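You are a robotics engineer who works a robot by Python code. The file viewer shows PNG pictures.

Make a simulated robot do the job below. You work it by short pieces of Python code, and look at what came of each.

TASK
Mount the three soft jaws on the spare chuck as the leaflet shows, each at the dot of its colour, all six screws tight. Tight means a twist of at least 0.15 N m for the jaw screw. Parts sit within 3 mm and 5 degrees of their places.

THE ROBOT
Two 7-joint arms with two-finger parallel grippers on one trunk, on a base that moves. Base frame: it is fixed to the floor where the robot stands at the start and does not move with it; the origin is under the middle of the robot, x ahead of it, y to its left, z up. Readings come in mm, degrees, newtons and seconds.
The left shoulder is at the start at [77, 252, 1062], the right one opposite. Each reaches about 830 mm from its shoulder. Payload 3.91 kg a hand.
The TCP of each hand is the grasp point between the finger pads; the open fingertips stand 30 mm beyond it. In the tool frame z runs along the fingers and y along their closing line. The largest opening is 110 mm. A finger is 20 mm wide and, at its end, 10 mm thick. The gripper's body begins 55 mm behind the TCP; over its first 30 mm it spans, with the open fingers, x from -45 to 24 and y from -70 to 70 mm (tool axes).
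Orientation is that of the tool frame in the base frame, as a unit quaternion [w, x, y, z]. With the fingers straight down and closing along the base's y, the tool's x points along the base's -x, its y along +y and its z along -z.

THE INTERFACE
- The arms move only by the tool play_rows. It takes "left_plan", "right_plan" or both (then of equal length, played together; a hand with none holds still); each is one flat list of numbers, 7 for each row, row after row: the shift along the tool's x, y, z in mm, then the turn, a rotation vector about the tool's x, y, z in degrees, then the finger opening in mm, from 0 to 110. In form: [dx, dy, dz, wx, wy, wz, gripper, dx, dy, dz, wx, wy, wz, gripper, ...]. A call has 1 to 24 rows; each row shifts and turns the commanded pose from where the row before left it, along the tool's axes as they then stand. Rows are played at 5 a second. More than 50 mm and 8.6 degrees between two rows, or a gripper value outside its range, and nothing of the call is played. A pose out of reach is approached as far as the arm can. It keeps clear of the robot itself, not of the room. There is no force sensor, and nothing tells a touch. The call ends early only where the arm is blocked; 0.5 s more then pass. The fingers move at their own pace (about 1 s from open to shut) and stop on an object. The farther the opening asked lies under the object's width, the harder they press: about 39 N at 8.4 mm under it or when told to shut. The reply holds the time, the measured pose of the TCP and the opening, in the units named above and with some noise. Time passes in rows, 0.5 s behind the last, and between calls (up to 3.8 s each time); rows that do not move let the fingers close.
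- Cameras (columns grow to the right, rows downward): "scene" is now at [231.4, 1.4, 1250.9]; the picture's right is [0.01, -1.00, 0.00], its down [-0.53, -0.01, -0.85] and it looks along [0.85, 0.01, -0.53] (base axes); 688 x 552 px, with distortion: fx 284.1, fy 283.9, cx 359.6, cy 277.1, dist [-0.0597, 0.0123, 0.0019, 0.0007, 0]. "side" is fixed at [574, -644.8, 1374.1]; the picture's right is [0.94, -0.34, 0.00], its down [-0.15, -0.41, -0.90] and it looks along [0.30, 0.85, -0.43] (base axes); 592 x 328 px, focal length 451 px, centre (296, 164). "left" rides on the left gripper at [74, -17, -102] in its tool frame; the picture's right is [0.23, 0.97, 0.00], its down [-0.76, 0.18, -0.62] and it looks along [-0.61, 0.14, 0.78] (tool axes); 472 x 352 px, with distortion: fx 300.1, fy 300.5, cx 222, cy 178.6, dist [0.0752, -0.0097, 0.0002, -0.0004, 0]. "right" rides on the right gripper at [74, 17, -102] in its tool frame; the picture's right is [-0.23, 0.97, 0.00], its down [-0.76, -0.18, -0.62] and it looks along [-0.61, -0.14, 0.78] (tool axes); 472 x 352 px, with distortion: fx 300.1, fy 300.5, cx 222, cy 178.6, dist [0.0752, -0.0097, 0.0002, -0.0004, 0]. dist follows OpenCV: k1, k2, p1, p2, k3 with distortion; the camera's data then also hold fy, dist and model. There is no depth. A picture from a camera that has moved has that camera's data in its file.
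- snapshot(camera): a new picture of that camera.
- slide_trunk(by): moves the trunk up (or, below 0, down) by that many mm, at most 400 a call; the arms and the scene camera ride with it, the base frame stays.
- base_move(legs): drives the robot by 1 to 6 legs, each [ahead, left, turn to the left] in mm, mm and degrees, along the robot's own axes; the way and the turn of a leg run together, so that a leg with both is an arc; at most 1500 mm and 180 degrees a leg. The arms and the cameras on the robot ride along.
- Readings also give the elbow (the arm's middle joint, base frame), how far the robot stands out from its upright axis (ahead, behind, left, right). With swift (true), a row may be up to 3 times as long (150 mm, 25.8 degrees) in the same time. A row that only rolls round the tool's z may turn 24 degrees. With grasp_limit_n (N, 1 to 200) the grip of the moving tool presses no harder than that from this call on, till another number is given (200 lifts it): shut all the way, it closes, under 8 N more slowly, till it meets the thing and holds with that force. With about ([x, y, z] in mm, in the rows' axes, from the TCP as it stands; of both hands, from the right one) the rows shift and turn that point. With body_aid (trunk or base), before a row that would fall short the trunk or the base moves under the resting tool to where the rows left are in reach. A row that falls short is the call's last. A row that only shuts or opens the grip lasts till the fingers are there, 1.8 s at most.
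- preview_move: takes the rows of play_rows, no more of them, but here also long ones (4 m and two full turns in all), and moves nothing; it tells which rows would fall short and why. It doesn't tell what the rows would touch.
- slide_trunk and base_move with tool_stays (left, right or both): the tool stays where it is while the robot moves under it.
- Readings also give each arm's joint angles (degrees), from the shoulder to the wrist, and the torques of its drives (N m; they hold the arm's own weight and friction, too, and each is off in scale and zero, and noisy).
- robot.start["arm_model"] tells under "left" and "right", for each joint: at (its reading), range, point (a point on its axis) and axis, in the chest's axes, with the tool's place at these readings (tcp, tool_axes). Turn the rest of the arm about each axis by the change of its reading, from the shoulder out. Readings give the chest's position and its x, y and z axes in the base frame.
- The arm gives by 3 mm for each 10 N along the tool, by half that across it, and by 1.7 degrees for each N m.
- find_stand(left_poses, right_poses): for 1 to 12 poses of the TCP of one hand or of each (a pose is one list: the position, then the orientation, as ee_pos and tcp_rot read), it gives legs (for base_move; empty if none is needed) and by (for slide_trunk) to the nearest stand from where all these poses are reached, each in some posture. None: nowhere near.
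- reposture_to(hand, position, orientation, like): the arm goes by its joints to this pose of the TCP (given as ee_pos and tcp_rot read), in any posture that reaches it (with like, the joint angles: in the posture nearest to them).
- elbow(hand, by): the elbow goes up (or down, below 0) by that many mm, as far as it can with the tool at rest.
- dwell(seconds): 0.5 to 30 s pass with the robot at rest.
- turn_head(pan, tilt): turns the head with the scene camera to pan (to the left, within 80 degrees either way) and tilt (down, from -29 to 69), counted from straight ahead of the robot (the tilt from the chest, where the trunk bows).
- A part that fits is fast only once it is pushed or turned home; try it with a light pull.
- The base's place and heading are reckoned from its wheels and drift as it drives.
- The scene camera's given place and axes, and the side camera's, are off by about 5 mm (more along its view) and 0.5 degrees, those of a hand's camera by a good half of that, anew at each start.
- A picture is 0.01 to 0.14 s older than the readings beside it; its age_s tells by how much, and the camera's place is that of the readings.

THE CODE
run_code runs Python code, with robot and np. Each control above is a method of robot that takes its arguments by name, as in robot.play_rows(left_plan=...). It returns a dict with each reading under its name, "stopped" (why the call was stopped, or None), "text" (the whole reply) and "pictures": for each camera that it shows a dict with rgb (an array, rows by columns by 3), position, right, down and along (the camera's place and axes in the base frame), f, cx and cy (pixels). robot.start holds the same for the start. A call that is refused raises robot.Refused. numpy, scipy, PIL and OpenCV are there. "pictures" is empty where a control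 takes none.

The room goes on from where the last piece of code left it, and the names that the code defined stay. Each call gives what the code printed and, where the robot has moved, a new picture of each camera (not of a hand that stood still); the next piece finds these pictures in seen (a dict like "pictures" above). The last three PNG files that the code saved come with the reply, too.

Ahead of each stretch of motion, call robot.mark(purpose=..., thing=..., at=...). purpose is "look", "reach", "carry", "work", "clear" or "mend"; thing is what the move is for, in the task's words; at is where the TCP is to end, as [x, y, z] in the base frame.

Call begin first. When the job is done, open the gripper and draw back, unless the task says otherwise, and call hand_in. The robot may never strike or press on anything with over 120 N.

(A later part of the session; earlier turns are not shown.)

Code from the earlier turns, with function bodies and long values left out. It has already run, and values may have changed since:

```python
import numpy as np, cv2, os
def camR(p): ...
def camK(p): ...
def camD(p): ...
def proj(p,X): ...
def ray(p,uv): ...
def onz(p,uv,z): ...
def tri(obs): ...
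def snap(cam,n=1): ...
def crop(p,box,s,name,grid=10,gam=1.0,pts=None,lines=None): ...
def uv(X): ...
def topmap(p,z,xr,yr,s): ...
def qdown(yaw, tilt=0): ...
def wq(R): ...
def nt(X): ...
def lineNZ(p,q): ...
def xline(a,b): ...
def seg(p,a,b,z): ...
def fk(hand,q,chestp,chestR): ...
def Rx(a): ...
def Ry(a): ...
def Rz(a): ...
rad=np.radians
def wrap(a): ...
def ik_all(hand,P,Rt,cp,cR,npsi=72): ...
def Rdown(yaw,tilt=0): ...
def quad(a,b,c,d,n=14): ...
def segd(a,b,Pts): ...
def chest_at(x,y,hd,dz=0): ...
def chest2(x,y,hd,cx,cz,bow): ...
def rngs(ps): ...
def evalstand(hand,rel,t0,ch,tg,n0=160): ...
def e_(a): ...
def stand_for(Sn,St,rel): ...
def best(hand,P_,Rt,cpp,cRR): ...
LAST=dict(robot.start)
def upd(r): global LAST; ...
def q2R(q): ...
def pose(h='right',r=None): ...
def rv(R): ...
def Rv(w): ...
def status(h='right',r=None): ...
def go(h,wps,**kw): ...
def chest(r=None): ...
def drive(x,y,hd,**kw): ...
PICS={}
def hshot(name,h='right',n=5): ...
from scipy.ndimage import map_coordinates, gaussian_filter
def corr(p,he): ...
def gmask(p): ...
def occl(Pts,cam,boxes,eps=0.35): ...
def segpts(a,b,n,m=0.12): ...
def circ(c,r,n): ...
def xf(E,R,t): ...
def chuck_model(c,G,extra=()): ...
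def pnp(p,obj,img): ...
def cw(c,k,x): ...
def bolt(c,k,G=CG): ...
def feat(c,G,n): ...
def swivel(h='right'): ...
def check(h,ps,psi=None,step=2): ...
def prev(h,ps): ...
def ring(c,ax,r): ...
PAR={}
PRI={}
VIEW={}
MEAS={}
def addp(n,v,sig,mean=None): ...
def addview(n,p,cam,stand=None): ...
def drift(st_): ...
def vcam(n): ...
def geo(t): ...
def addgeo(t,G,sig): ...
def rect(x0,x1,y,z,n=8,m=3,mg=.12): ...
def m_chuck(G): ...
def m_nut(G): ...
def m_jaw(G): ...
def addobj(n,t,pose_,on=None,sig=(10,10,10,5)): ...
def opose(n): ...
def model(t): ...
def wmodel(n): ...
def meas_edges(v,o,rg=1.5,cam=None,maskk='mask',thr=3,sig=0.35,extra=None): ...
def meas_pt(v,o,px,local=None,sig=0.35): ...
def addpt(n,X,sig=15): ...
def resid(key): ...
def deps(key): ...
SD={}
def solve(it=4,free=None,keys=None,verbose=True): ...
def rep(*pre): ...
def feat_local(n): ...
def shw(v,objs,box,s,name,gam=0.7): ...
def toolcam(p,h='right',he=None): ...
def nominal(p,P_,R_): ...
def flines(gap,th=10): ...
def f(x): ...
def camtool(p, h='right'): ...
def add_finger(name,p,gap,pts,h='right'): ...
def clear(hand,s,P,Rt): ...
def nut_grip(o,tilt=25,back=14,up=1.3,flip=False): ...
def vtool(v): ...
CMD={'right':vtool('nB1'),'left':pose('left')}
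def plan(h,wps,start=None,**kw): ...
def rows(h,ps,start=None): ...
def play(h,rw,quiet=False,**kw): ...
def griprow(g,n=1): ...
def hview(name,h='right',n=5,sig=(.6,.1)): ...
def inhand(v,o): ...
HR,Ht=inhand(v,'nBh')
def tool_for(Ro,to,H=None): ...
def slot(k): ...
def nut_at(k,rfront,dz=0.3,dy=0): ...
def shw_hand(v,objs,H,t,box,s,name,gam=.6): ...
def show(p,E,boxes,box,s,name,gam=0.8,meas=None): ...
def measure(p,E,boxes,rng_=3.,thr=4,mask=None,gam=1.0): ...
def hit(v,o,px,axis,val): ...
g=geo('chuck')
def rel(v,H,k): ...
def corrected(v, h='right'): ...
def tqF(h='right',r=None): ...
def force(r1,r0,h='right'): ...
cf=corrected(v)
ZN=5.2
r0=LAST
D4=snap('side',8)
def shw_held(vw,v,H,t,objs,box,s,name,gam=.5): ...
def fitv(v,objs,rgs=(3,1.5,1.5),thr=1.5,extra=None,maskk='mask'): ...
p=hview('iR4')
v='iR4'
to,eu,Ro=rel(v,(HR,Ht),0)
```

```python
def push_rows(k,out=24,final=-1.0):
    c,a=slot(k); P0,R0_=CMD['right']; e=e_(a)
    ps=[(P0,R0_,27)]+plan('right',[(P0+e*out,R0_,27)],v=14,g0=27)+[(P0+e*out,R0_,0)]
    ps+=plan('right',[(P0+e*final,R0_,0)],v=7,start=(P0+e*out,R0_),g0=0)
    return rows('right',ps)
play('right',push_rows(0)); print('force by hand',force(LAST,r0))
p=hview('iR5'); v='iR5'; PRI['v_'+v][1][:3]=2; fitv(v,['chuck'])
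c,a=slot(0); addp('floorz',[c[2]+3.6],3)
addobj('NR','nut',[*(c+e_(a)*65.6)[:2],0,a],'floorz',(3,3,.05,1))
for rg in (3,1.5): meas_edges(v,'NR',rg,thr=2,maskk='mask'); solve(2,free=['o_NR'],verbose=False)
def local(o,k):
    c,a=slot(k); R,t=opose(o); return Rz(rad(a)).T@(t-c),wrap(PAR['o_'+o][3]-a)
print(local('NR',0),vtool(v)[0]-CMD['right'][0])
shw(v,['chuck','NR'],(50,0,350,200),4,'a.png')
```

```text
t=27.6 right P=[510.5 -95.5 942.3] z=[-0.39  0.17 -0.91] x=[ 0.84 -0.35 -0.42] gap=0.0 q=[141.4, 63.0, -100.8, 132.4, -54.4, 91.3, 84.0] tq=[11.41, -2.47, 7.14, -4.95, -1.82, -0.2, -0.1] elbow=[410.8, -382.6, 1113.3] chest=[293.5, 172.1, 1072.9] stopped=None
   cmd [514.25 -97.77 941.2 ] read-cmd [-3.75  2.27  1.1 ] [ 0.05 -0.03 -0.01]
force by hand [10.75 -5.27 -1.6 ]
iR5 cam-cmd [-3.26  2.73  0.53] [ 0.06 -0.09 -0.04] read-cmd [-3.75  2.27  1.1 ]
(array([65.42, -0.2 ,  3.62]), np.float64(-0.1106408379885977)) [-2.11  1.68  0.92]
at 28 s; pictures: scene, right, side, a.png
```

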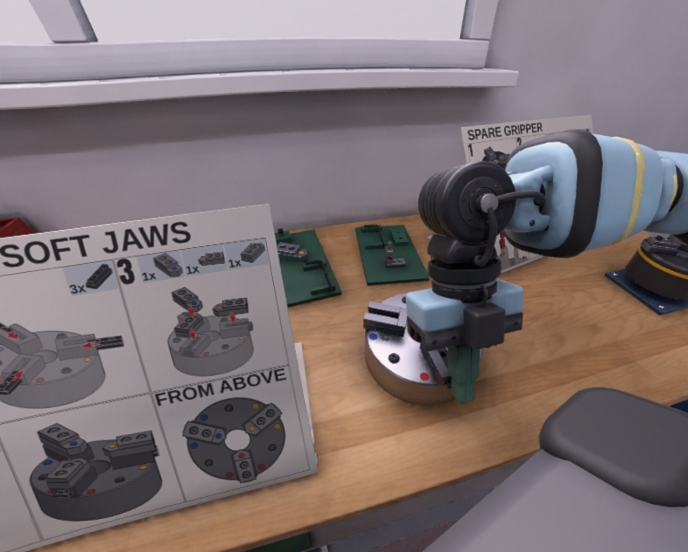

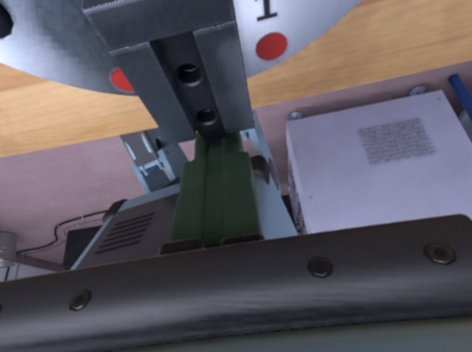

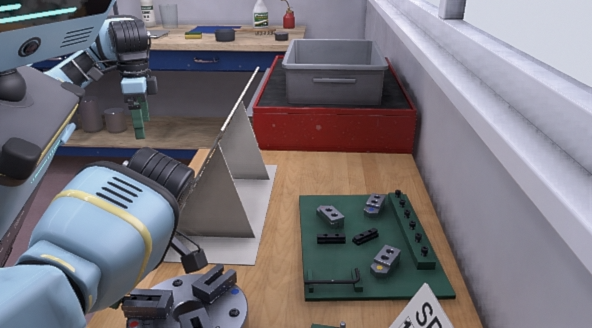

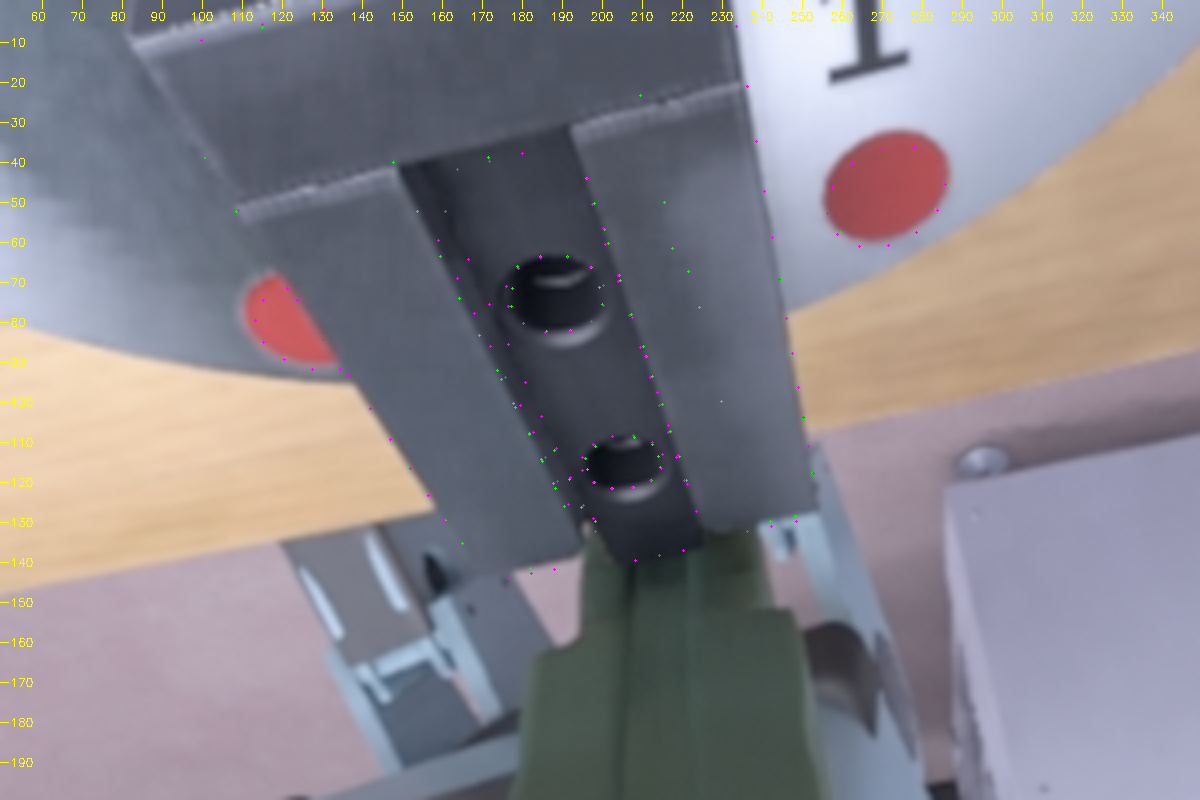

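```python
def grads(p):
    if 'gx' not in p:
        im=255*(p['f32']/255)**0.7
        p['gx']=np.stack([gaussian_filter(im[...,c],.9,order=(0,1)) for c in range(3)],-1); p['gy']=np.stack([gaussian_filter(im[...,c],.9,order=(1,0)) for c in range(3)],-1)
    return p['gx'],p['gy']
def score_setup(p,E,B,mask):
    c_=(E[:,:3]-p['position'])@camR(p).T; E=E[(c_[:,2]>20)&(np.hypot(c_[:,0],c_[:,1])<1.7*c_[:,2])&occl(E[:,:3],p['position'],B)]
    q=proj(p,E[:,:3]); H,W=mask.shape; ok=(q[:,0]>6)&(q[:,0]<W-7)&(q[:,1]>6)&(q[:,1]<H-7); E=E[ok]; q=q[ok]
    ok=~mask[q[:,1].round().astype(int),q[:,0].round().astype(int)]; E=E[ok]; q=q[ok]
    tq=proj(p,E[:,:3]+E[:,3:]*.5)-q; tq/=np.linalg.norm(tq,axis=1,keepdims=True); return E,q,np.c_[-tq[:,1],tq[:,0]]
def score(p0,Q,nq):
    gx,gy=grads(p0); H,W=gx.shape[:2]; Qf=Q.astype(np.float32)
    a=cv2.remap(gx,Qf[...,0],Qf[...,1],cv2.INTER_LINEAR); b=cv2.remap(gy,Qf[...,0],Qf[...,1],cv2.INTER_LINEAR)
    gn=np.linalg.norm(a*nq[None,:,:1]+b*nq[None,:,1:],axis=2); gt=np.linalg.norm(-a*nq[None,:,1:]+b*nq[None,:,:1],axis=2)
    return (np.sqrt(gn+.3)-np.sqrt(gt+.3)).sum(1)
def coarse(v,objs,R_=(4,4,4),st=.5,maskk='mask',extra=None):
    p=vcam(v); Es,Bs=zip(*[wmodel(o) for o in objs]); mk=VIEW[v][maskk] if extra is None else VIEW[v][maskk]|extra
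    E,q,nq=score_setup(p,np.concatenate(Es),sum(Bs,[]),mk)
    J=np.stack([proj(corr(p,np.eye(6)[i]),E[:,:3])-q for i in range(3)])
    G=np.stack(np.meshgrid(*[np.arange(-r_,r_+.01,st) for r_ in R_],indexing='ij'),-1).reshape(-1,3)
    sc=np.concatenate([score(VIEW[v],q[None]+np.einsum('gi,ipk->gpk',g_,J),nq) for g_ in np.array_split(G,max(1,len(G)//8000))])
    b=G[sc.argmax()]; PAR['v_'+v][:3]+=b; return b,round(float(sc.max()/len(q)),2),len(q)
def reg(v,objs,R_=(3,3,3),**kw):
    PAR['v_'+v][:]=PRI['v_'+v][0]; o=coarse(v,objs,R_,**kw); fitv(v,objs,(1.5,1.5),**kw)
    print(v,'coarse',o,'vis-cmd',vtool(v)[0]-VIEW[v]['cmd'][0],rv(vtool(v)[1]@VIEW[v]['cmd'][1].T),'sd',SD['v_'+v])
del MEAS[(v,'NR')]
reg(v,['chuck'],(4,4,4))
for rg in (3,1.5): meas_edges(v,'NR',rg,thr=2,maskk='mask'); solve(2,free=['o_NR'],verbose=False)
print(local('NR',0)); print('hole ends',hit(v,'chuck',[(187,63),(190,86.5),(205,108),(207,124.5),(213,139.5)],2,17.5))
shw(v,['chuck','NR'],(50,0,350,200),4,'a.png')
```

```text
iR5 coarse (array([0. , 0.5, 1.5]), 3.51, 76) vis-cmd [-3.56  2.46  0.4 ] [ 0.05 -0.11 -0.07] sd [0.14 0.15 0.11 0.07 0.07 0.07]
(array([66.52, -0.35,  3.62]), np.float64(-0.0816319416447584))
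hole ends [[51.35  0.57 17.5 ]
 [61.14 -1.46 17.5 ]
 [73.33  0.74 17.5 ]
 [83.35 -0.99 17.5 ]
 [94.58 -1.06 17.5 ]]
at 28 s; pictures: a.png
```

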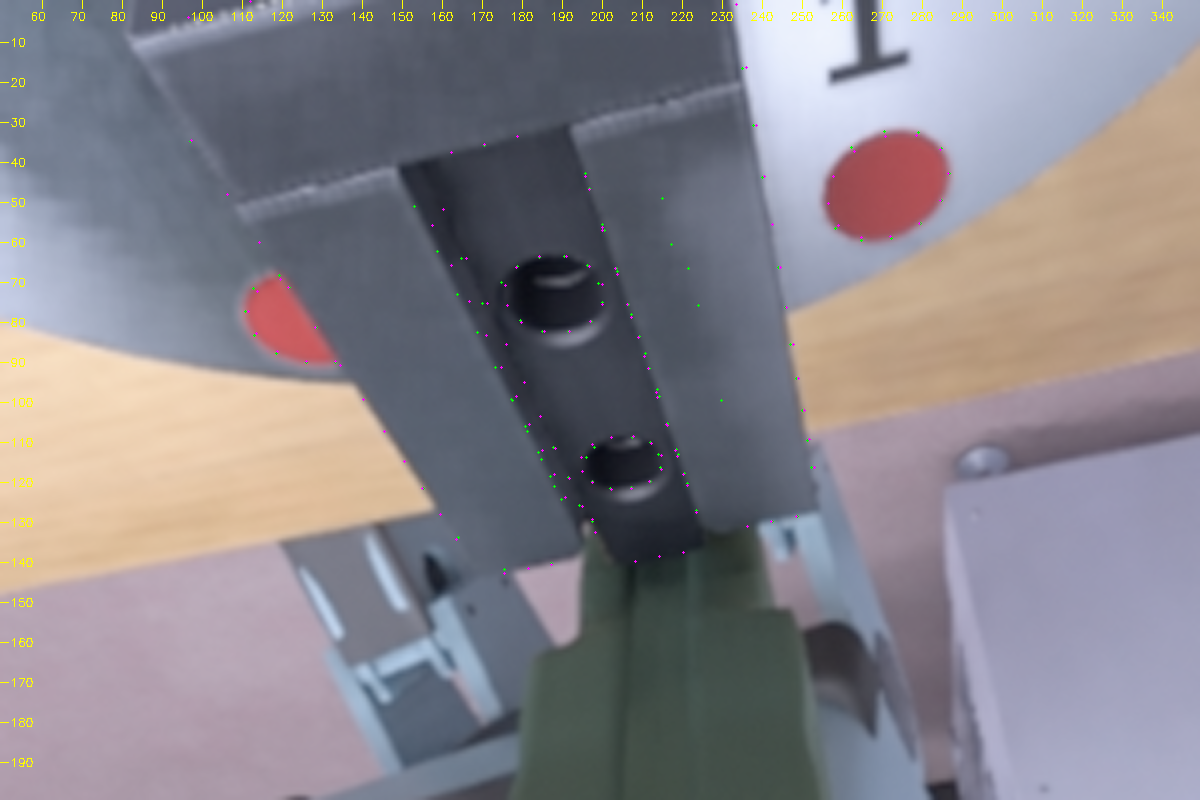

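```python
def check(h,ps,psi=None,step=2):
    psi=swivel(h) if psi is None else psi; cpp,cRR=chest(); qp=np.array(LAST[h+'_joint angles']); n=len(ps)
    for i,(P_,R_,g) in enumerate(ps):
        o=[s for s in ik_all(h,P_,R_,cpp,cRR,36) if s['q'][1]<100 and s['psi']>0]
        if not o: print('no ik',P_); continue
        s=min(o,key=lambda s:abs(s['psi']-psi)*10+np.abs(s['q']-qp)[:6].sum()); q=s['q'].copy(); q[6]=qp[6]+wrap(q[6]-qp[6]); qp=q
        if (n-1-i)%step==0:
            a,g_=clear(h,s,P_,R_); print(np.round(P_),'psi',s['psi'],np.round(q).astype(int),'arm %.0f hand %.0f'%(a,g_),'LIMIT' if abs(q[6])>170 else '')
print(swivel())
Pg,Rt=nut_grip('nC'); P0,R0_=CMD['right']; c,a=slot(0)
wps=[(P0+e_(a)*9,R0_,None,15),(P0+e_(a)*9+[0,0,48],Rdown(-200,22),10),((620,-175,992),Rdown(-125,8),40),((770,-165,975),Rdown(-55,14),44),((900,-50,945),Rdown(-5,23),44),(Pg+[0,0,26],Rt,42,25)]
ps=plan('right',wps,blend=22,w=8.5,v=48,acc=2); check('right',ps); prev('right',ps)
for tl in (5,10,15):
    Pa,Ra=nut_grip('nA',tl); print(tl,[clear('right',min([s for s in ik_all('right',Pa+[0,0,dz],Ra,*chest(),36) if s['q'][1]<100],key=lambda s:abs(s['psi']-95)),Pa+[0,0,dz],Ra) for dz in(0,30)])
```

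```text
85.0
[507. -95. 979.] psi 90.0 [140  63 -90 133 -51  98  86] arm 138 hand 106 
[ 531. -112.  990.] psi 90.0 [141  61 -90 128 -54 103  68] arm 132 hand 110 
[ 555. -129.  990.] psi 90.0 [141  59 -90 125 -59 106  49] arm 128 hand 110 
[ 580. -147.  991.] psi 90.0 [141  59 -91 122 -65 108  29] arm 130 hand 98 
[ 605. -164.  992.] psi 90.0 [142  59 -92 119 -71 108   9] arm 138 hand 89 
[ 634. -174.  990.] psi 90.0 [141  58 -92 116 -77 107 -11] arm 137 hand 78 
[ 669. -172.  986.] psi 90.0 [138  54 -90 111 -82 107 -29] arm 122 hand 61 
[ 705. -169.  982.] psi 90.0 [136  50 -90 105 -87 105 -47] arm 113 hand 53 
[ 740. -167.  978.] psi 90.0 [135  47 -90 100 -92 103 -66] arm 110 hand 54 
[ 777. -158.  973.] psi 90.0 [133  43 -89  94 -96  99 -85] arm 109 hand 59 
[ 819. -121.  964.] psi 90.0 [ 131   36  -89   89 -100   93 -100] arm 91 hand 56 
[862. -84. 954.] psi 90.0 [ 129   30  -89   82 -103   86 -116] arm 71 hand 67 
[903. -47. 943.] psi 90.0 [ 127   23  -89   72 -103   78 -133] arm 63 hand 85 
[939. -17. 929.] psi 90.0 [ 126   16  -89   59 -100   72 -150] arm 61 hand 110 
[964.   3. 918.] psi 90.0 [ 125   10  -89   47  -96   68 -164] arm 61 hand 106 
30 rows: every row is in reach
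5 [(np.float64(41.10005142498633), np.float64(110.9266717896466)), (np.float64(33.043230564696714), np.float64(96.34181058857686))]
10 [(np.float64(40.98106851306987), np.float64(103.8011443289557)), (np.float64(33.994236303604325), np.float64(89.20702426821039))]
15 [(np.float64(34.13696258058262), np.float64(87.50451620128337)), (np.float64(26.07600897026073), np.float64(82.49930716210454))]
at 28 s; pictures: scene, side
```

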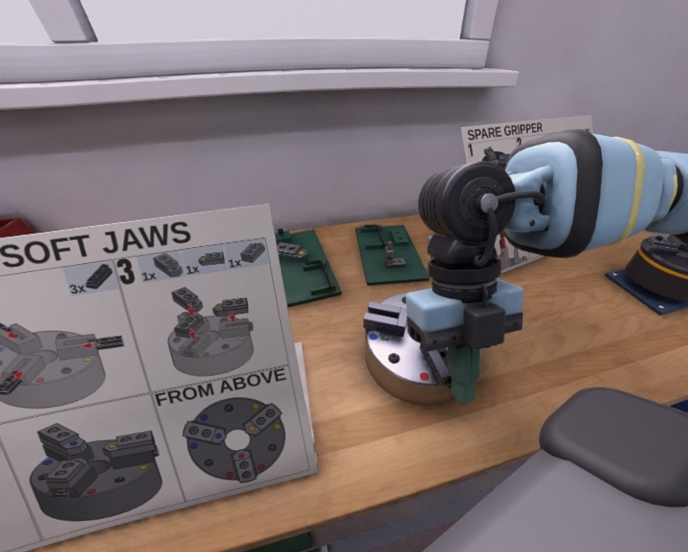

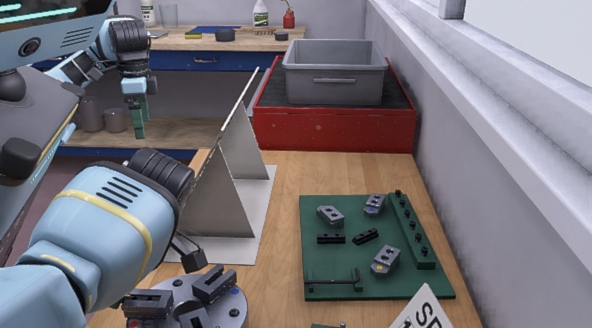

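```python
robot.mark(purpose='clear',thing='T-nut in the red slot',at=[575,-145,991])
go('right',[(P0+e_(a)*9,R0_,None,15),(P0+e_(a)*9+[0,0,48],Rdown(-200,22),10),((575,-145,991),Rdown(-155,12),44)],blend=22,w=8.5,v=48,acc=2)
p=hview('o1'); reg('o1',['chuck'])
robot.mark(purpose='reach',thing='T-nut for the blue jaw',at=[float(x) for x in Pg])
go('right',[((630,-175,992),Rdown(-122,8),44),((770,-165,975),Rdown(-55,14),44),((900,-50,945),Rdown(-5,23),44),(Pg+[0,0,26],Rt,42,25)],blend=30,w=8.5,v=48,acc=2)
p=hview('nC1'); reg('nC1',['nA','nC','jY'],maskk='body')
shw('o1',['chuck','NR'],(150,0,420,230),4,'a.png'); shw('nC1',['nA','nC','jY'],(0,0,472,260),2.5,'b.png',.55)
```

```text
t=30.2 right P=[ 573.5 -143.2  991. ] z=[-0.19 -0.09 -0.98] x=[ 0.89  0.41 -0.21] gap=44.2 q=[143.4, 59.0, -92.8, 124.3, -65.5, 106.6, 35.1] tq=[12.3, -2.91, 7.43, -2.47, 0.02, 0.15, -0.06] elbow=[429.3, -372.2, 1134.3] chest=[294.9, 172.8, 1072.7] stopped=None
   cmd [ 575. -145.  991.] read-cmd [-1.5  1.8  0. ] [-0.18  0.07 -0.02]
o1 cam-cmd [-1.05  2.18  1.04] [-0.14 -0.13 -0.07] read-cmd [-1.5  1.8  0. ]
o1 coarse (array([0.5, 0. , 0.5]), 3.84, 166) vis-cmd [-0.8   1.08  0.75] [-0.22 -0.15 -0.04] sd [0.22 0.2  0.11 0.06 0.06 0.03]
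t=35.2 right P=[963.8   2.3 918.8] z=[ 0.41  0.11 -0.91] x=[-0.88 -0.24 -0.42] gap=42.1 q=[124.3, 9.3, -88.3, 46.7, -96.5, 68.9, -164.2] tq=[22.98, -0.16, 6.51, 0.23, -0.21, -0.54, 0.03] elbow=[604.5, -147.7, 1077.5] chest=[294.3, 172.7, 1072.9] stopped=None
   cmd [963.64   3.29 918.18] read-cmd [ 0.16 -0.99  0.62] [-0.09  0.17 -0.12]
nC1 cam-cmd [ 0.77 -1.62  1.01] [ 0.01  0.21 -0.01] read-cmd [ 0.16 -0.99  0.62]
nC1 coarse (array([0., 0., 1.]), 2.45, 112) vis-cmd [ 1.03 -0.8   0.24] [-0.    0.2  -0.01] sd [0.2  0.22 0.16 0.08 0.07 0.05]
at 35 s; pictures: scene, right, side, a.png, b.png
```

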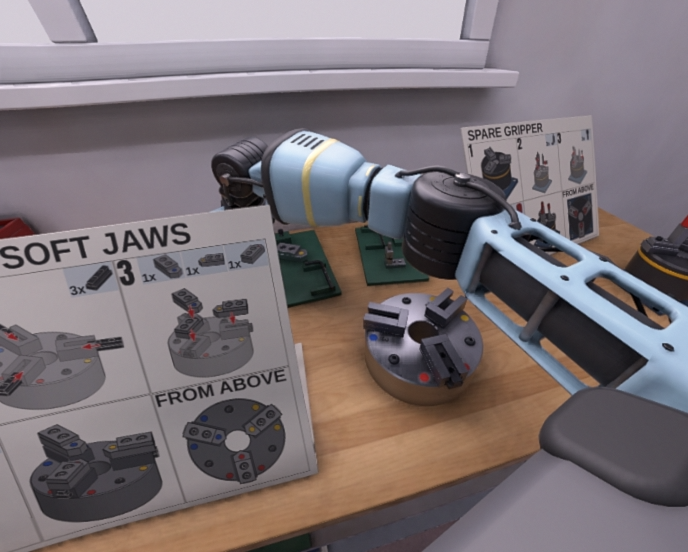

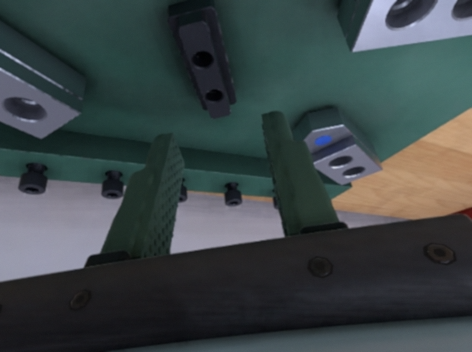

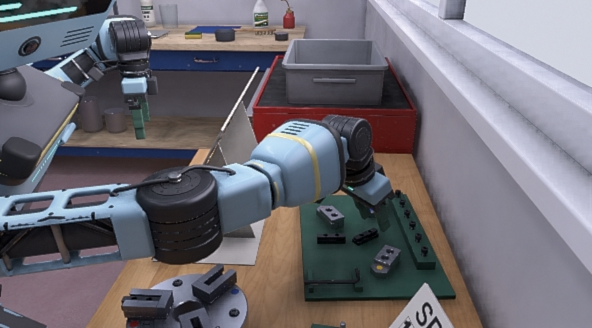

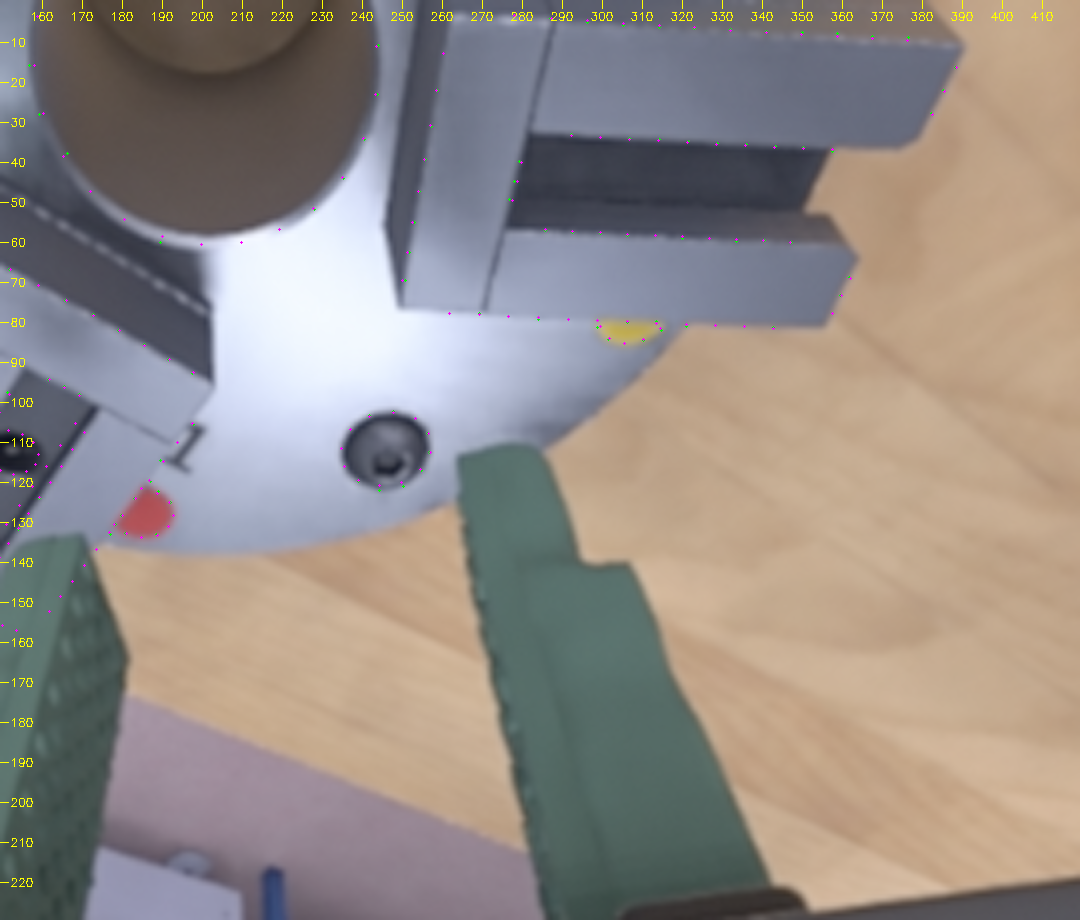

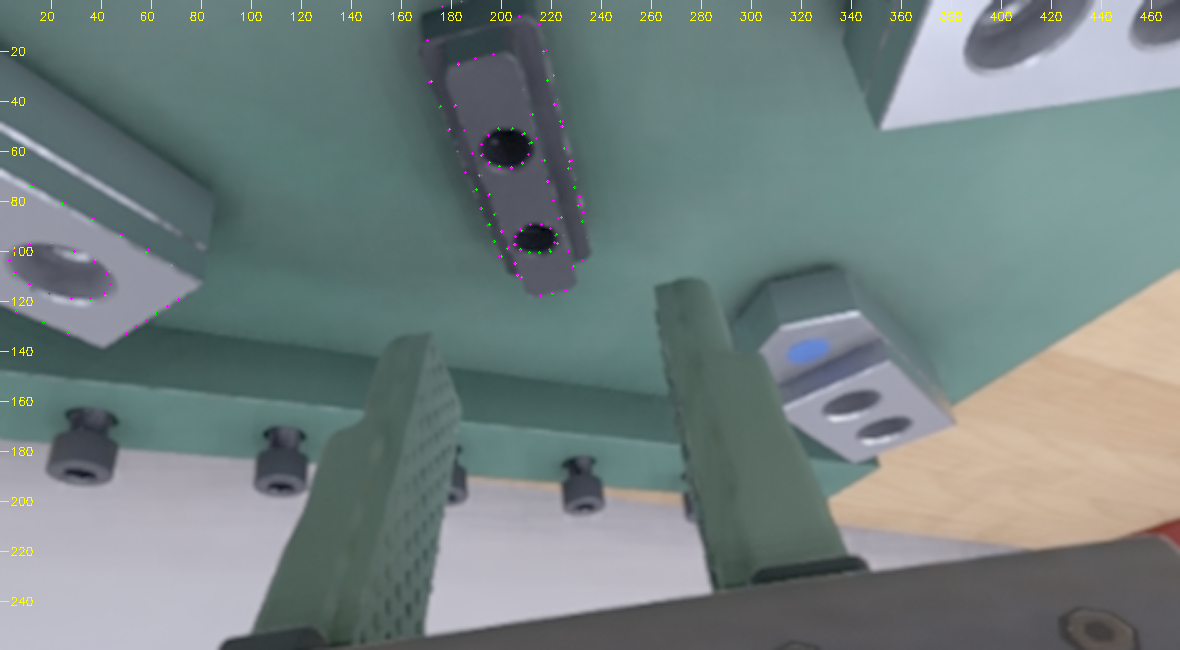

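```python
for n in('iR2','iR5'): PRI['v_'+n][1][:3]=3
for k in [k for k in MEAS if k[1]=='NR']: del MEAS[k]
for vv in ('iR3','iR4'): reg(vv,['chuck'])
solve(3); rep('he_r','o_n','o_c','g_n','g_c','g_j','matz')
c,a=slot(1); Fy=(Rz(rad(a)),c); g=geo('chuck')
print('ceiling',hit('o1',Fy,[(300,50.5),(345,52.3)],1,-g['nw']),'floor edge',hit('o1',Fy,[(351,49),(356,38)],0,g['rout']))
print('red nut hole',hit('o1','chuck',[(153,112.3)],2,17.8))
def pick_rows(v,Pg,Rt,g1,speed=14):
    cf=corrected(v); return np.r_[rows('right',plan('right',[(*cf(Pg,Rt),g1)],v=speed)),griprow(0)]
Pg,Rt=nut_grip('nC'); play('right',pick_rows('nC1',Pg,Rt,30))
v='nC2'; p=hview(v); reg(v,['nC','jY'],maskk='body')
HR,Ht=inhand(v,'nC'); print(HR,Ht)
shw(v,['nC'],(140,0,330,200),5,'a.png',.55); crop(PICS['o1'],(90,50,220,150),8,'b.png',gam=.6)
```

```text
iR3 coarse (array([0. , 0.5, 0. ]), 3.49, 39) vis-cmd [-0.42  1.03  0.48] [-0.14 -0.41 -0.14] sd [0.16 0.18 0.19 0.1  0.09 0.08]
iR4 coarse (array([0. , 0. , 0.5]), 3.22, 71) vis-cmd [-0.44  1.1   1.03] [-0.19 -0.21 -0.13] sd [0.15 0.15 0.13 0.07 0.07 0.07]
median px 0.176 last step 0.043
he_right [ 0.02 -3.78  0.96  0.3   0.35 -0.22] +- [0.21 0.26 0.4  0.06 0.07 0.05]
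g_chuck {'Rb': 22.4, 'rin': 26.02, 'rout': 85.99, 'hw': 18.0, 'h': 21.49, 'nw': 5.93, 'rend': 38.02, 'dr': 68.02, 'dy': 29.07, 'dR': 5.74, 'br': 66.09, 'bR': 7.78} +- [0.07 0.06 0.18 0.04 0.06 0.02 0.09 0.14 0.07 0.03 0.14 0.03]
g_nut {'L': 55.4, 'bw': 9.41, 'bh': 6.96, 'tw': 5.51, 'H': 13.8, 'hs': 11.04, 'hr': 4.06} +- [0.24 0.04 0.08 0.03 0.08 0.05 0.02]
matz [859.62] +- [0.62]
o_chuck [ 599.4  -132.66  905.53  157.04] +- [0.34 0.33 0.56 0.08]
o_nA [886.95  16.4   -0.01 -18.56] +- [0.48 0.35 0.05 0.13]
o_nB [872.   -33.51   0.   -32.51] +- [0.43 0.35 0.05 0.15]
o_nC [953.19   0.54  -0.    15.37] +- [0.67 0.38 0.05 0.14]
g_jaw {'xr': 26.36, 'xf': 23.97, 'w': 15.68, 'H': 22.97, 'hs': 11.02, 'cr': 6.97, 'xd': 32.16, 'hn': 15.66, 'dr': 4.96} +- [0.15 0.14 0.1  0.28 0.08 0.06 0.17 0.29 0.09]
o_nBh [872.01 -33.37   0.01 -32.51] +- [0.43 0.35 0.05 0.17]
ceiling [[52.44 -5.93 13.71]
 [77.35 -5.93 13.17]] floor edge [[85.99 -9.41  1.87]
 [85.99 -3.25  1.95]]
red nut hole [[54.63 -0.14 17.8 ]]
t=36.9 right P=[962.3   3.1 891.7] z=[ 0.41  0.11 -0.91] x=[-0.87 -0.24 -0.42] gap=18.4 q=[122.2, 9.9, -89.4, 48.4, -98.2, 66.4, -162.2] tq=[23.42, -0.89, 6.56, -0.2, 0.02, -0.42, -0.05] elbow=[604.0, -152.0, 1062.1] chest=[294.3, 172.7, 1072.9] stopped=None
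   cmd [962.61   4.11 891.99] read-cmd [-0.31 -1.01 -0.29] [-0.28  0.02 -0.28]
nC2 cam-cmd [ 0.44 -0.44  0.41] [-0.31  0.08 -0.4 ] read-cmd [-0.31 -1.01 -0.29]
nC2 coarse (array([-0.5,  0. ,  0.5]), 2.52, 106) vis-cmd [ 0.11 -0.79 -0.08] [-0.29  0.17 -0.42] sd [0.17 0.18 0.15 0.08 0.07 0.04]
[[-0.91  0.   -0.42]
 [ 0.01  1.   -0.  ]
 [ 0.42 -0.01 -0.91]] [22.63 -0.07 25.09]
at 37 s; pictures: scene, right, side, a.png, b.png
```

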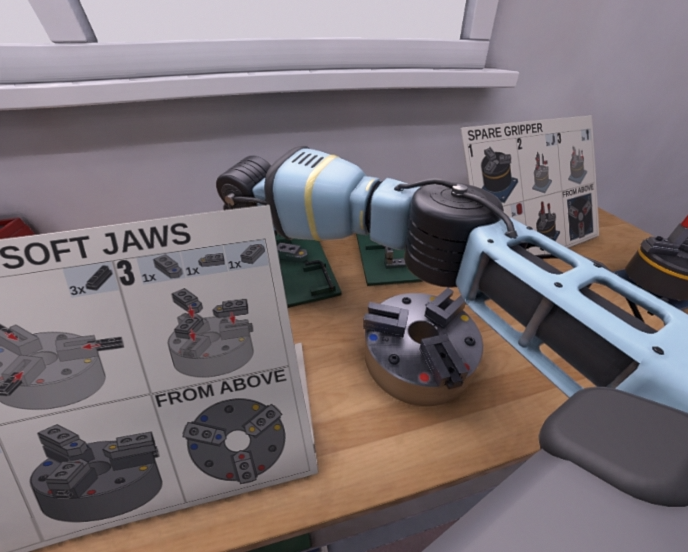

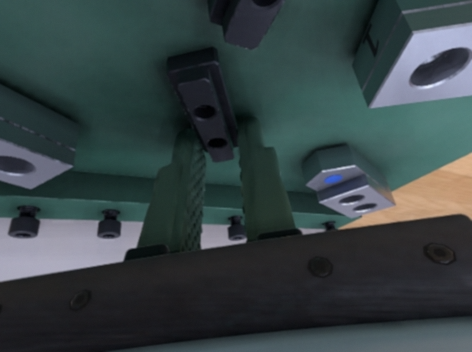

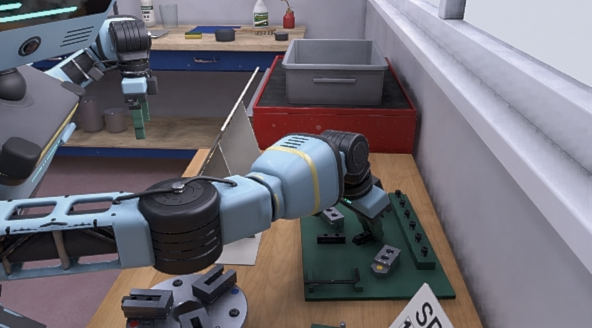

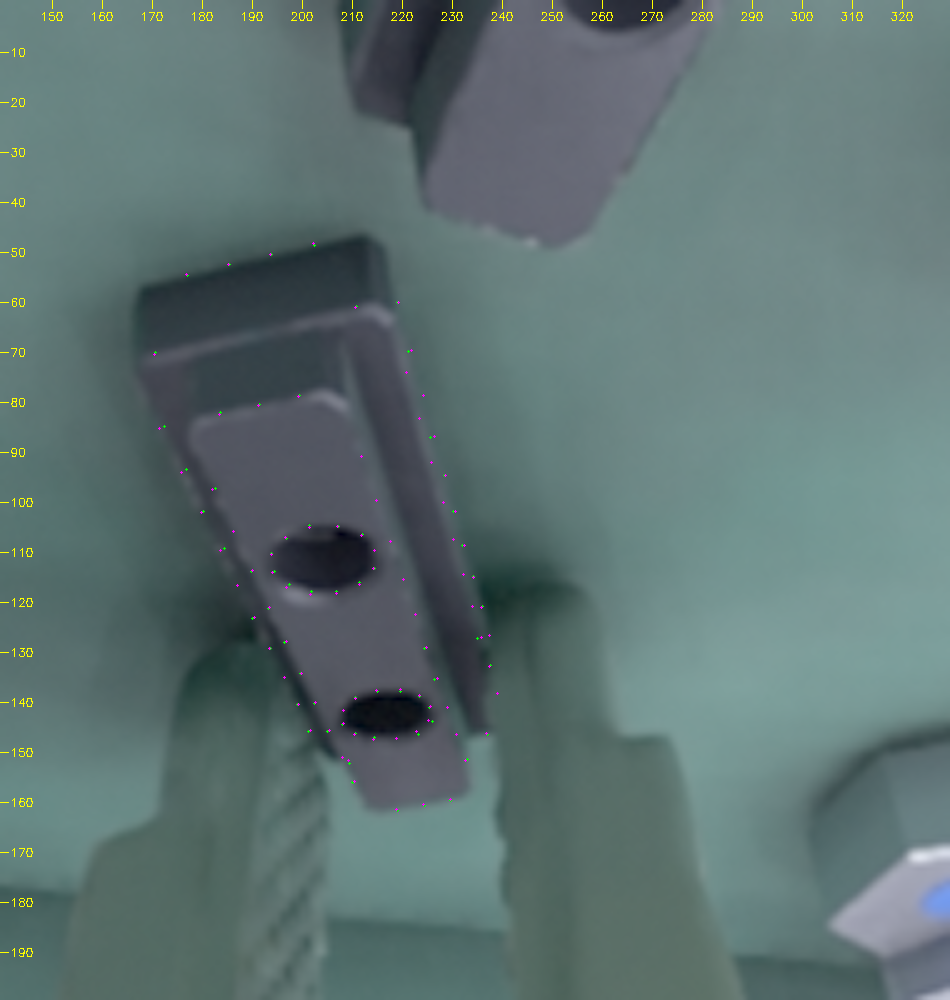

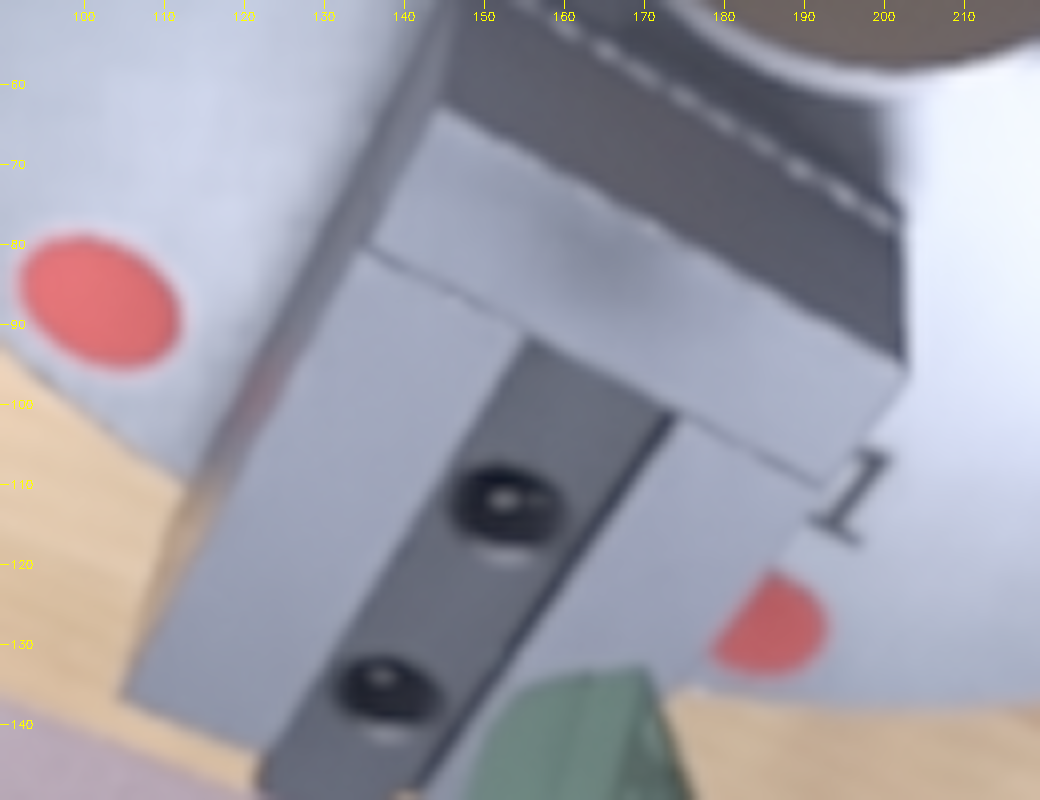

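```python
ZN=3.8
del MEAS[(v,'nC')]
Pi,Ri=nut_at(2,93,ZN); P0,R0_=CMD['right']; c,a=slot(2)
wps=[(P0+[-4,-4,32],R0_,None,25),((830,-50,945),Rdown(24,25),None),(Pi+e_(a)*25+[0,0,2],Ri,None),(Pi,Ri,None,14)]
ps=plan('right',wps,blend=22); check('right',ps); prev('right',ps)
```

```text
[950.  -3. 923.] psi 90.0 [ 125   14  -89   55  -97   69 -161] arm 62 hand 113 
[875. -33. 938.] psi 90.0 [ 127   30  -89   82  -97   71 -155] arm 70 hand 69 
[788. -46. 944.] psi 90.0 [ 128   43  -89  104  -95   72 -154] arm 59 hand 41 
[724. -43. 943.] psi 90.0 [ 129   50  -89  118  -94   71 -154] arm 66 hand 24 
[704. -54. 942.] psi 90.0 [ 130   54  -89  122  -94   71 -154] arm 84 hand 31 
10 rows: every row is in reach
at 37 s; pictures: scene, side
```

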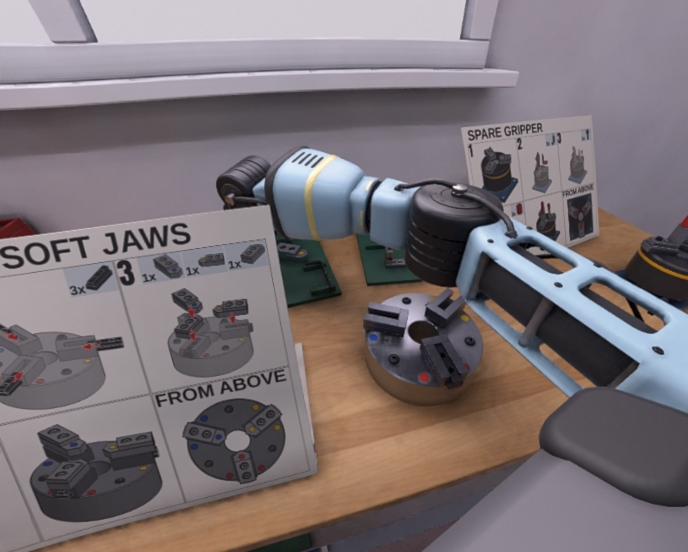

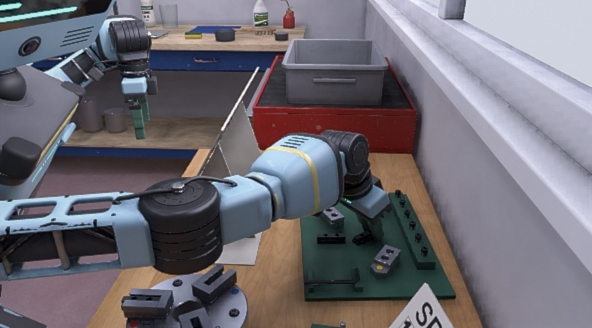

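```python
wps=[(P0+[-4,-4,32],R0_,None,25),((830,-55,945),Rdown(24,25),None),(Pi+e_(a)*16+[8,-6,2],Ri,None),(Pi,Ri,None,14)]
robot.mark(purpose='carry',thing='T-nut for the blue jaw',at=[float(x) for x in nut_at(2,55,ZN)[0]])
go('right',wps,blend=18); r0=LAST
v='iB1'; p=hview(v); reg(v,['chuck'])
def report(v,k):
    to,eu,Ro=rel(v,(HR,Ht),k); print('nut centre',to,eu,'front',to+Ro@[-27.5,0,0])
report(v,2); c,a=slot(2); Fb=(Rz(rad(a)),c)
shw_hand(v,['chuck'],(HR,Ht),'nut',(70,0,290,170),5,'a.png')
```

```text
t=39.3 right P=[702.9 -53.8 941.2] z=[ 0.35  0.25 -0.9 ] x=[-0.73 -0.53 -0.43] gap=18.4 q=[127.2, 53.5, -87.3, 122.2, -95.0, 71.6, -153.1] tq=[14.84, -1.18, 8.9, -1.3, -0.12, -0.37, -0.07] elbow=[463.9, -358.3, 1088.8] chest=[294.2, 172.2, 1077.6] stopped=None
   cmd [703.58 -53.86 941.63] read-cmd [-0.68  0.06 -0.43] [ 0.2  -0.14 -0.51]
iB1 cam-cmd [-0.   -0.36  0.68] [ 0.08 -0.01 -0.58] read-cmd [-0.68  0.06 -0.43]
iB1 coarse (array([0., 0., 0.]), 3.62, 24) vis-cmd [-0.07 -0.11 -0.17] [ 0.06 -0.01 -0.59] sd [0.15 0.18 0.28 0.09 0.09 0.08]
nut centre [120.61   0.08   3.63] [ 0.04 -0.05 -0.59] front [93.11  0.36  3.6 ]
at 39 s; pictures: scene, right, side, a.png
```

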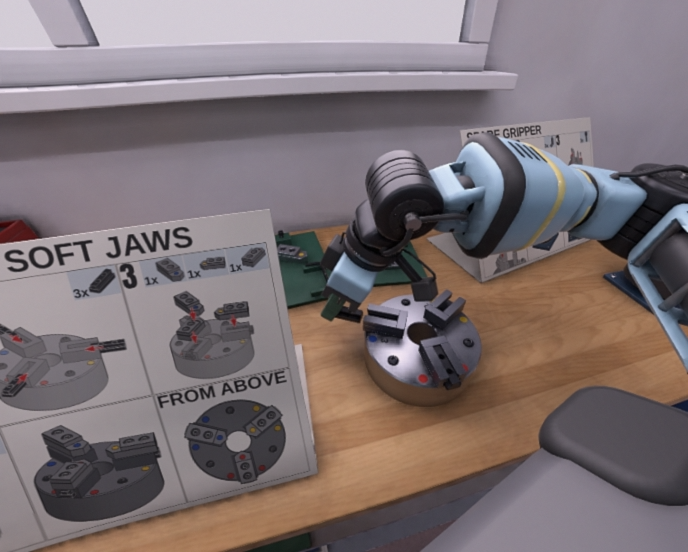

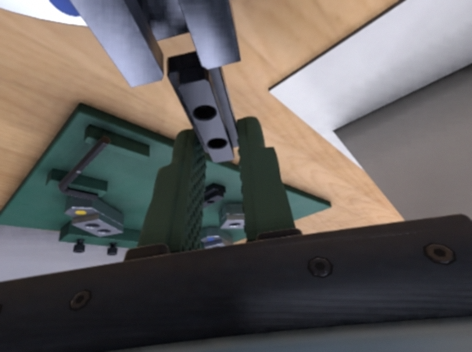

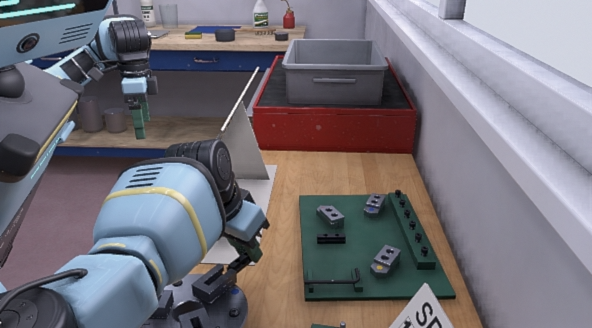

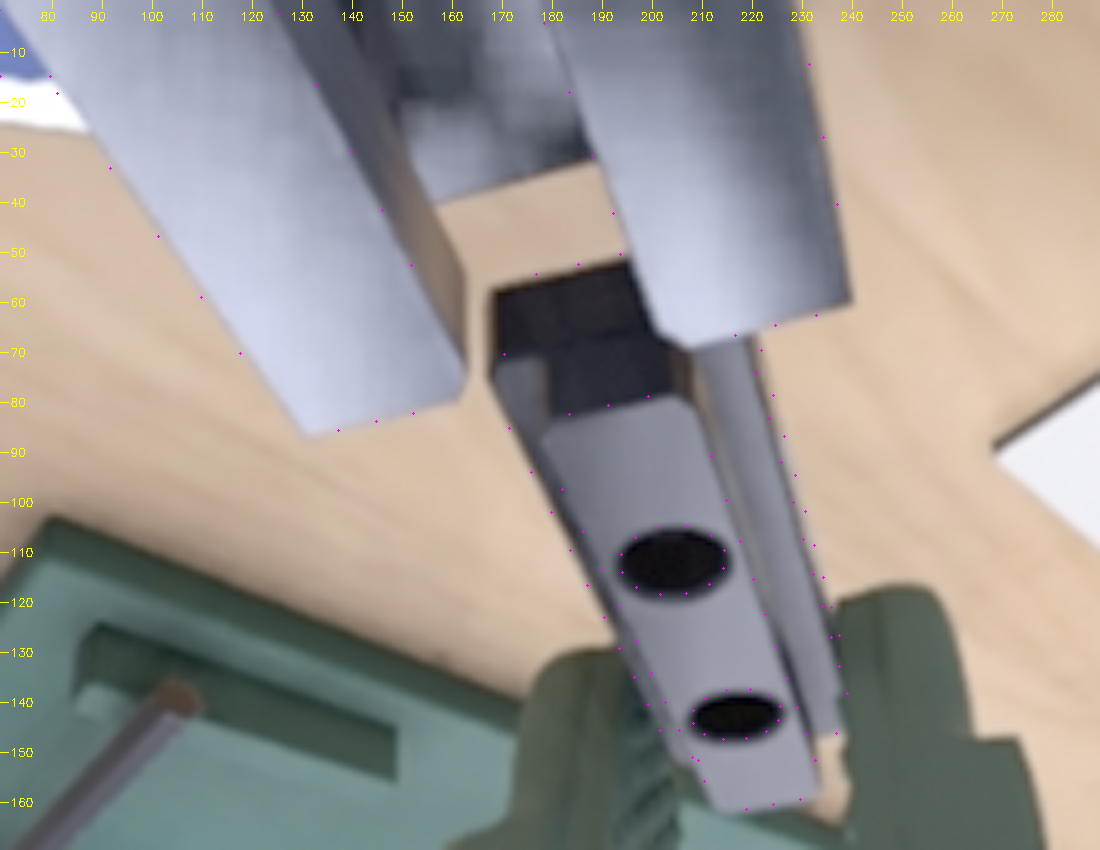

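```python
def insert(k,v,r0,zn,rend_=55.5):
    cf=corrected(v)
    go('right',[(*cf(*nut_at(k,89,zn)),None),(*cf(*nut_at(k,81.5,zn)),None)],v=5,blend=1,quiet=True)
    F=force(LAST,r0); c,a=slot(k); print('force',F,'radial',-F@e_(a),'read-cmd',pose()[0]-CMD['right'][0])
    w=v+'b'; hview(w); PRI['v_'+w][1][:3]=2; reg(w,['chuck'],(4,4,4)); report(w,k)
    to,eu,Ro=rel(w,(HR,Ht),k)
    if -F@e_(a)>5 or to[0]-27.5>83.5: return w,False
    go('right',[(*cf(*nut_at(k,rend_,zn)),None)],v=8); print('force',force(LAST,r0))
    w=v+'c'; hview(w); reg(w,['chuck']); report(w,k); return w,True
robot.mark(purpose='work',thing='T-nut into the blue slot',at=[float(x) for x in nut_at(2,55.5,ZN)[0]])
w,ok=insert(2,v,r0,3.7); print(ok)
shw_hand(w,['chuck'],(HR,Ht),'nut',(50,0,350,200),4,'a.png')
```

```text
force [-1.46 -1.22 -0.99] radial 1.9018675607423472 read-cmd [-1.27 -0.23  0.51]
iB1b cam-cmd [-0.53  0.57 -0.01] [ 0.21  0.03 -0.62] read-cmd [-1.27 -0.23  0.51]
iB1b coarse (array([-1.,  0.,  0.]), 4.7, 41) vis-cmd [-0.4  -0.73  0.47] [ 0.22  0.05 -0.6 ] sd [0.15 0.17 0.19 0.1  0.09 0.08]
nut centre [108.59  -0.2    4.32] [ 0.16 -0.05 -0.01] front [81.09 -0.2   4.3 ]
t=42.3 right P=[673.6 -75.6 941.4] z=[ 0.34  0.25 -0.91] x=[-0.72 -0.55 -0.42] gap=18.4 q=[126.8, 60.1, -86.3, 127.7, -93.7, 71.9, -155.3] tq=[12.93, -0.33, 8.2, -0.87, -0.12, -0.36, -0.04] elbow=[432.0, -376.1, 1083.4] chest=[294.3, 172.3, 1077.6] stopped=None
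   cmd [673.71 -76.33 941.69] read-cmd [-0.11  0.73 -0.29] [ 0.14 -0.15 -0.01]
force [-1.33 -1.24 -2.87]
iB1c cam-cmd [1.77 0.52 0.16] [ 0.18 -0.14 -0.03] read-cmd [-0.11  0.73 -0.29]
iB1c coarse (array([ 0. ,  0.5, -1.5]), 4.87, 73) vis-cmd [-0.07 -0.12  0.55] [ 0.14 -0.12 -0.03] sd [0.13 0.14 0.12 0.07 0.07 0.06]
nut centre [83.27 -0.11  4.39] [-0.01 -0.13  0.56] front [55.77 -0.38  4.33]
True
at 42 s; pictures: scene, right, side, a.png
```

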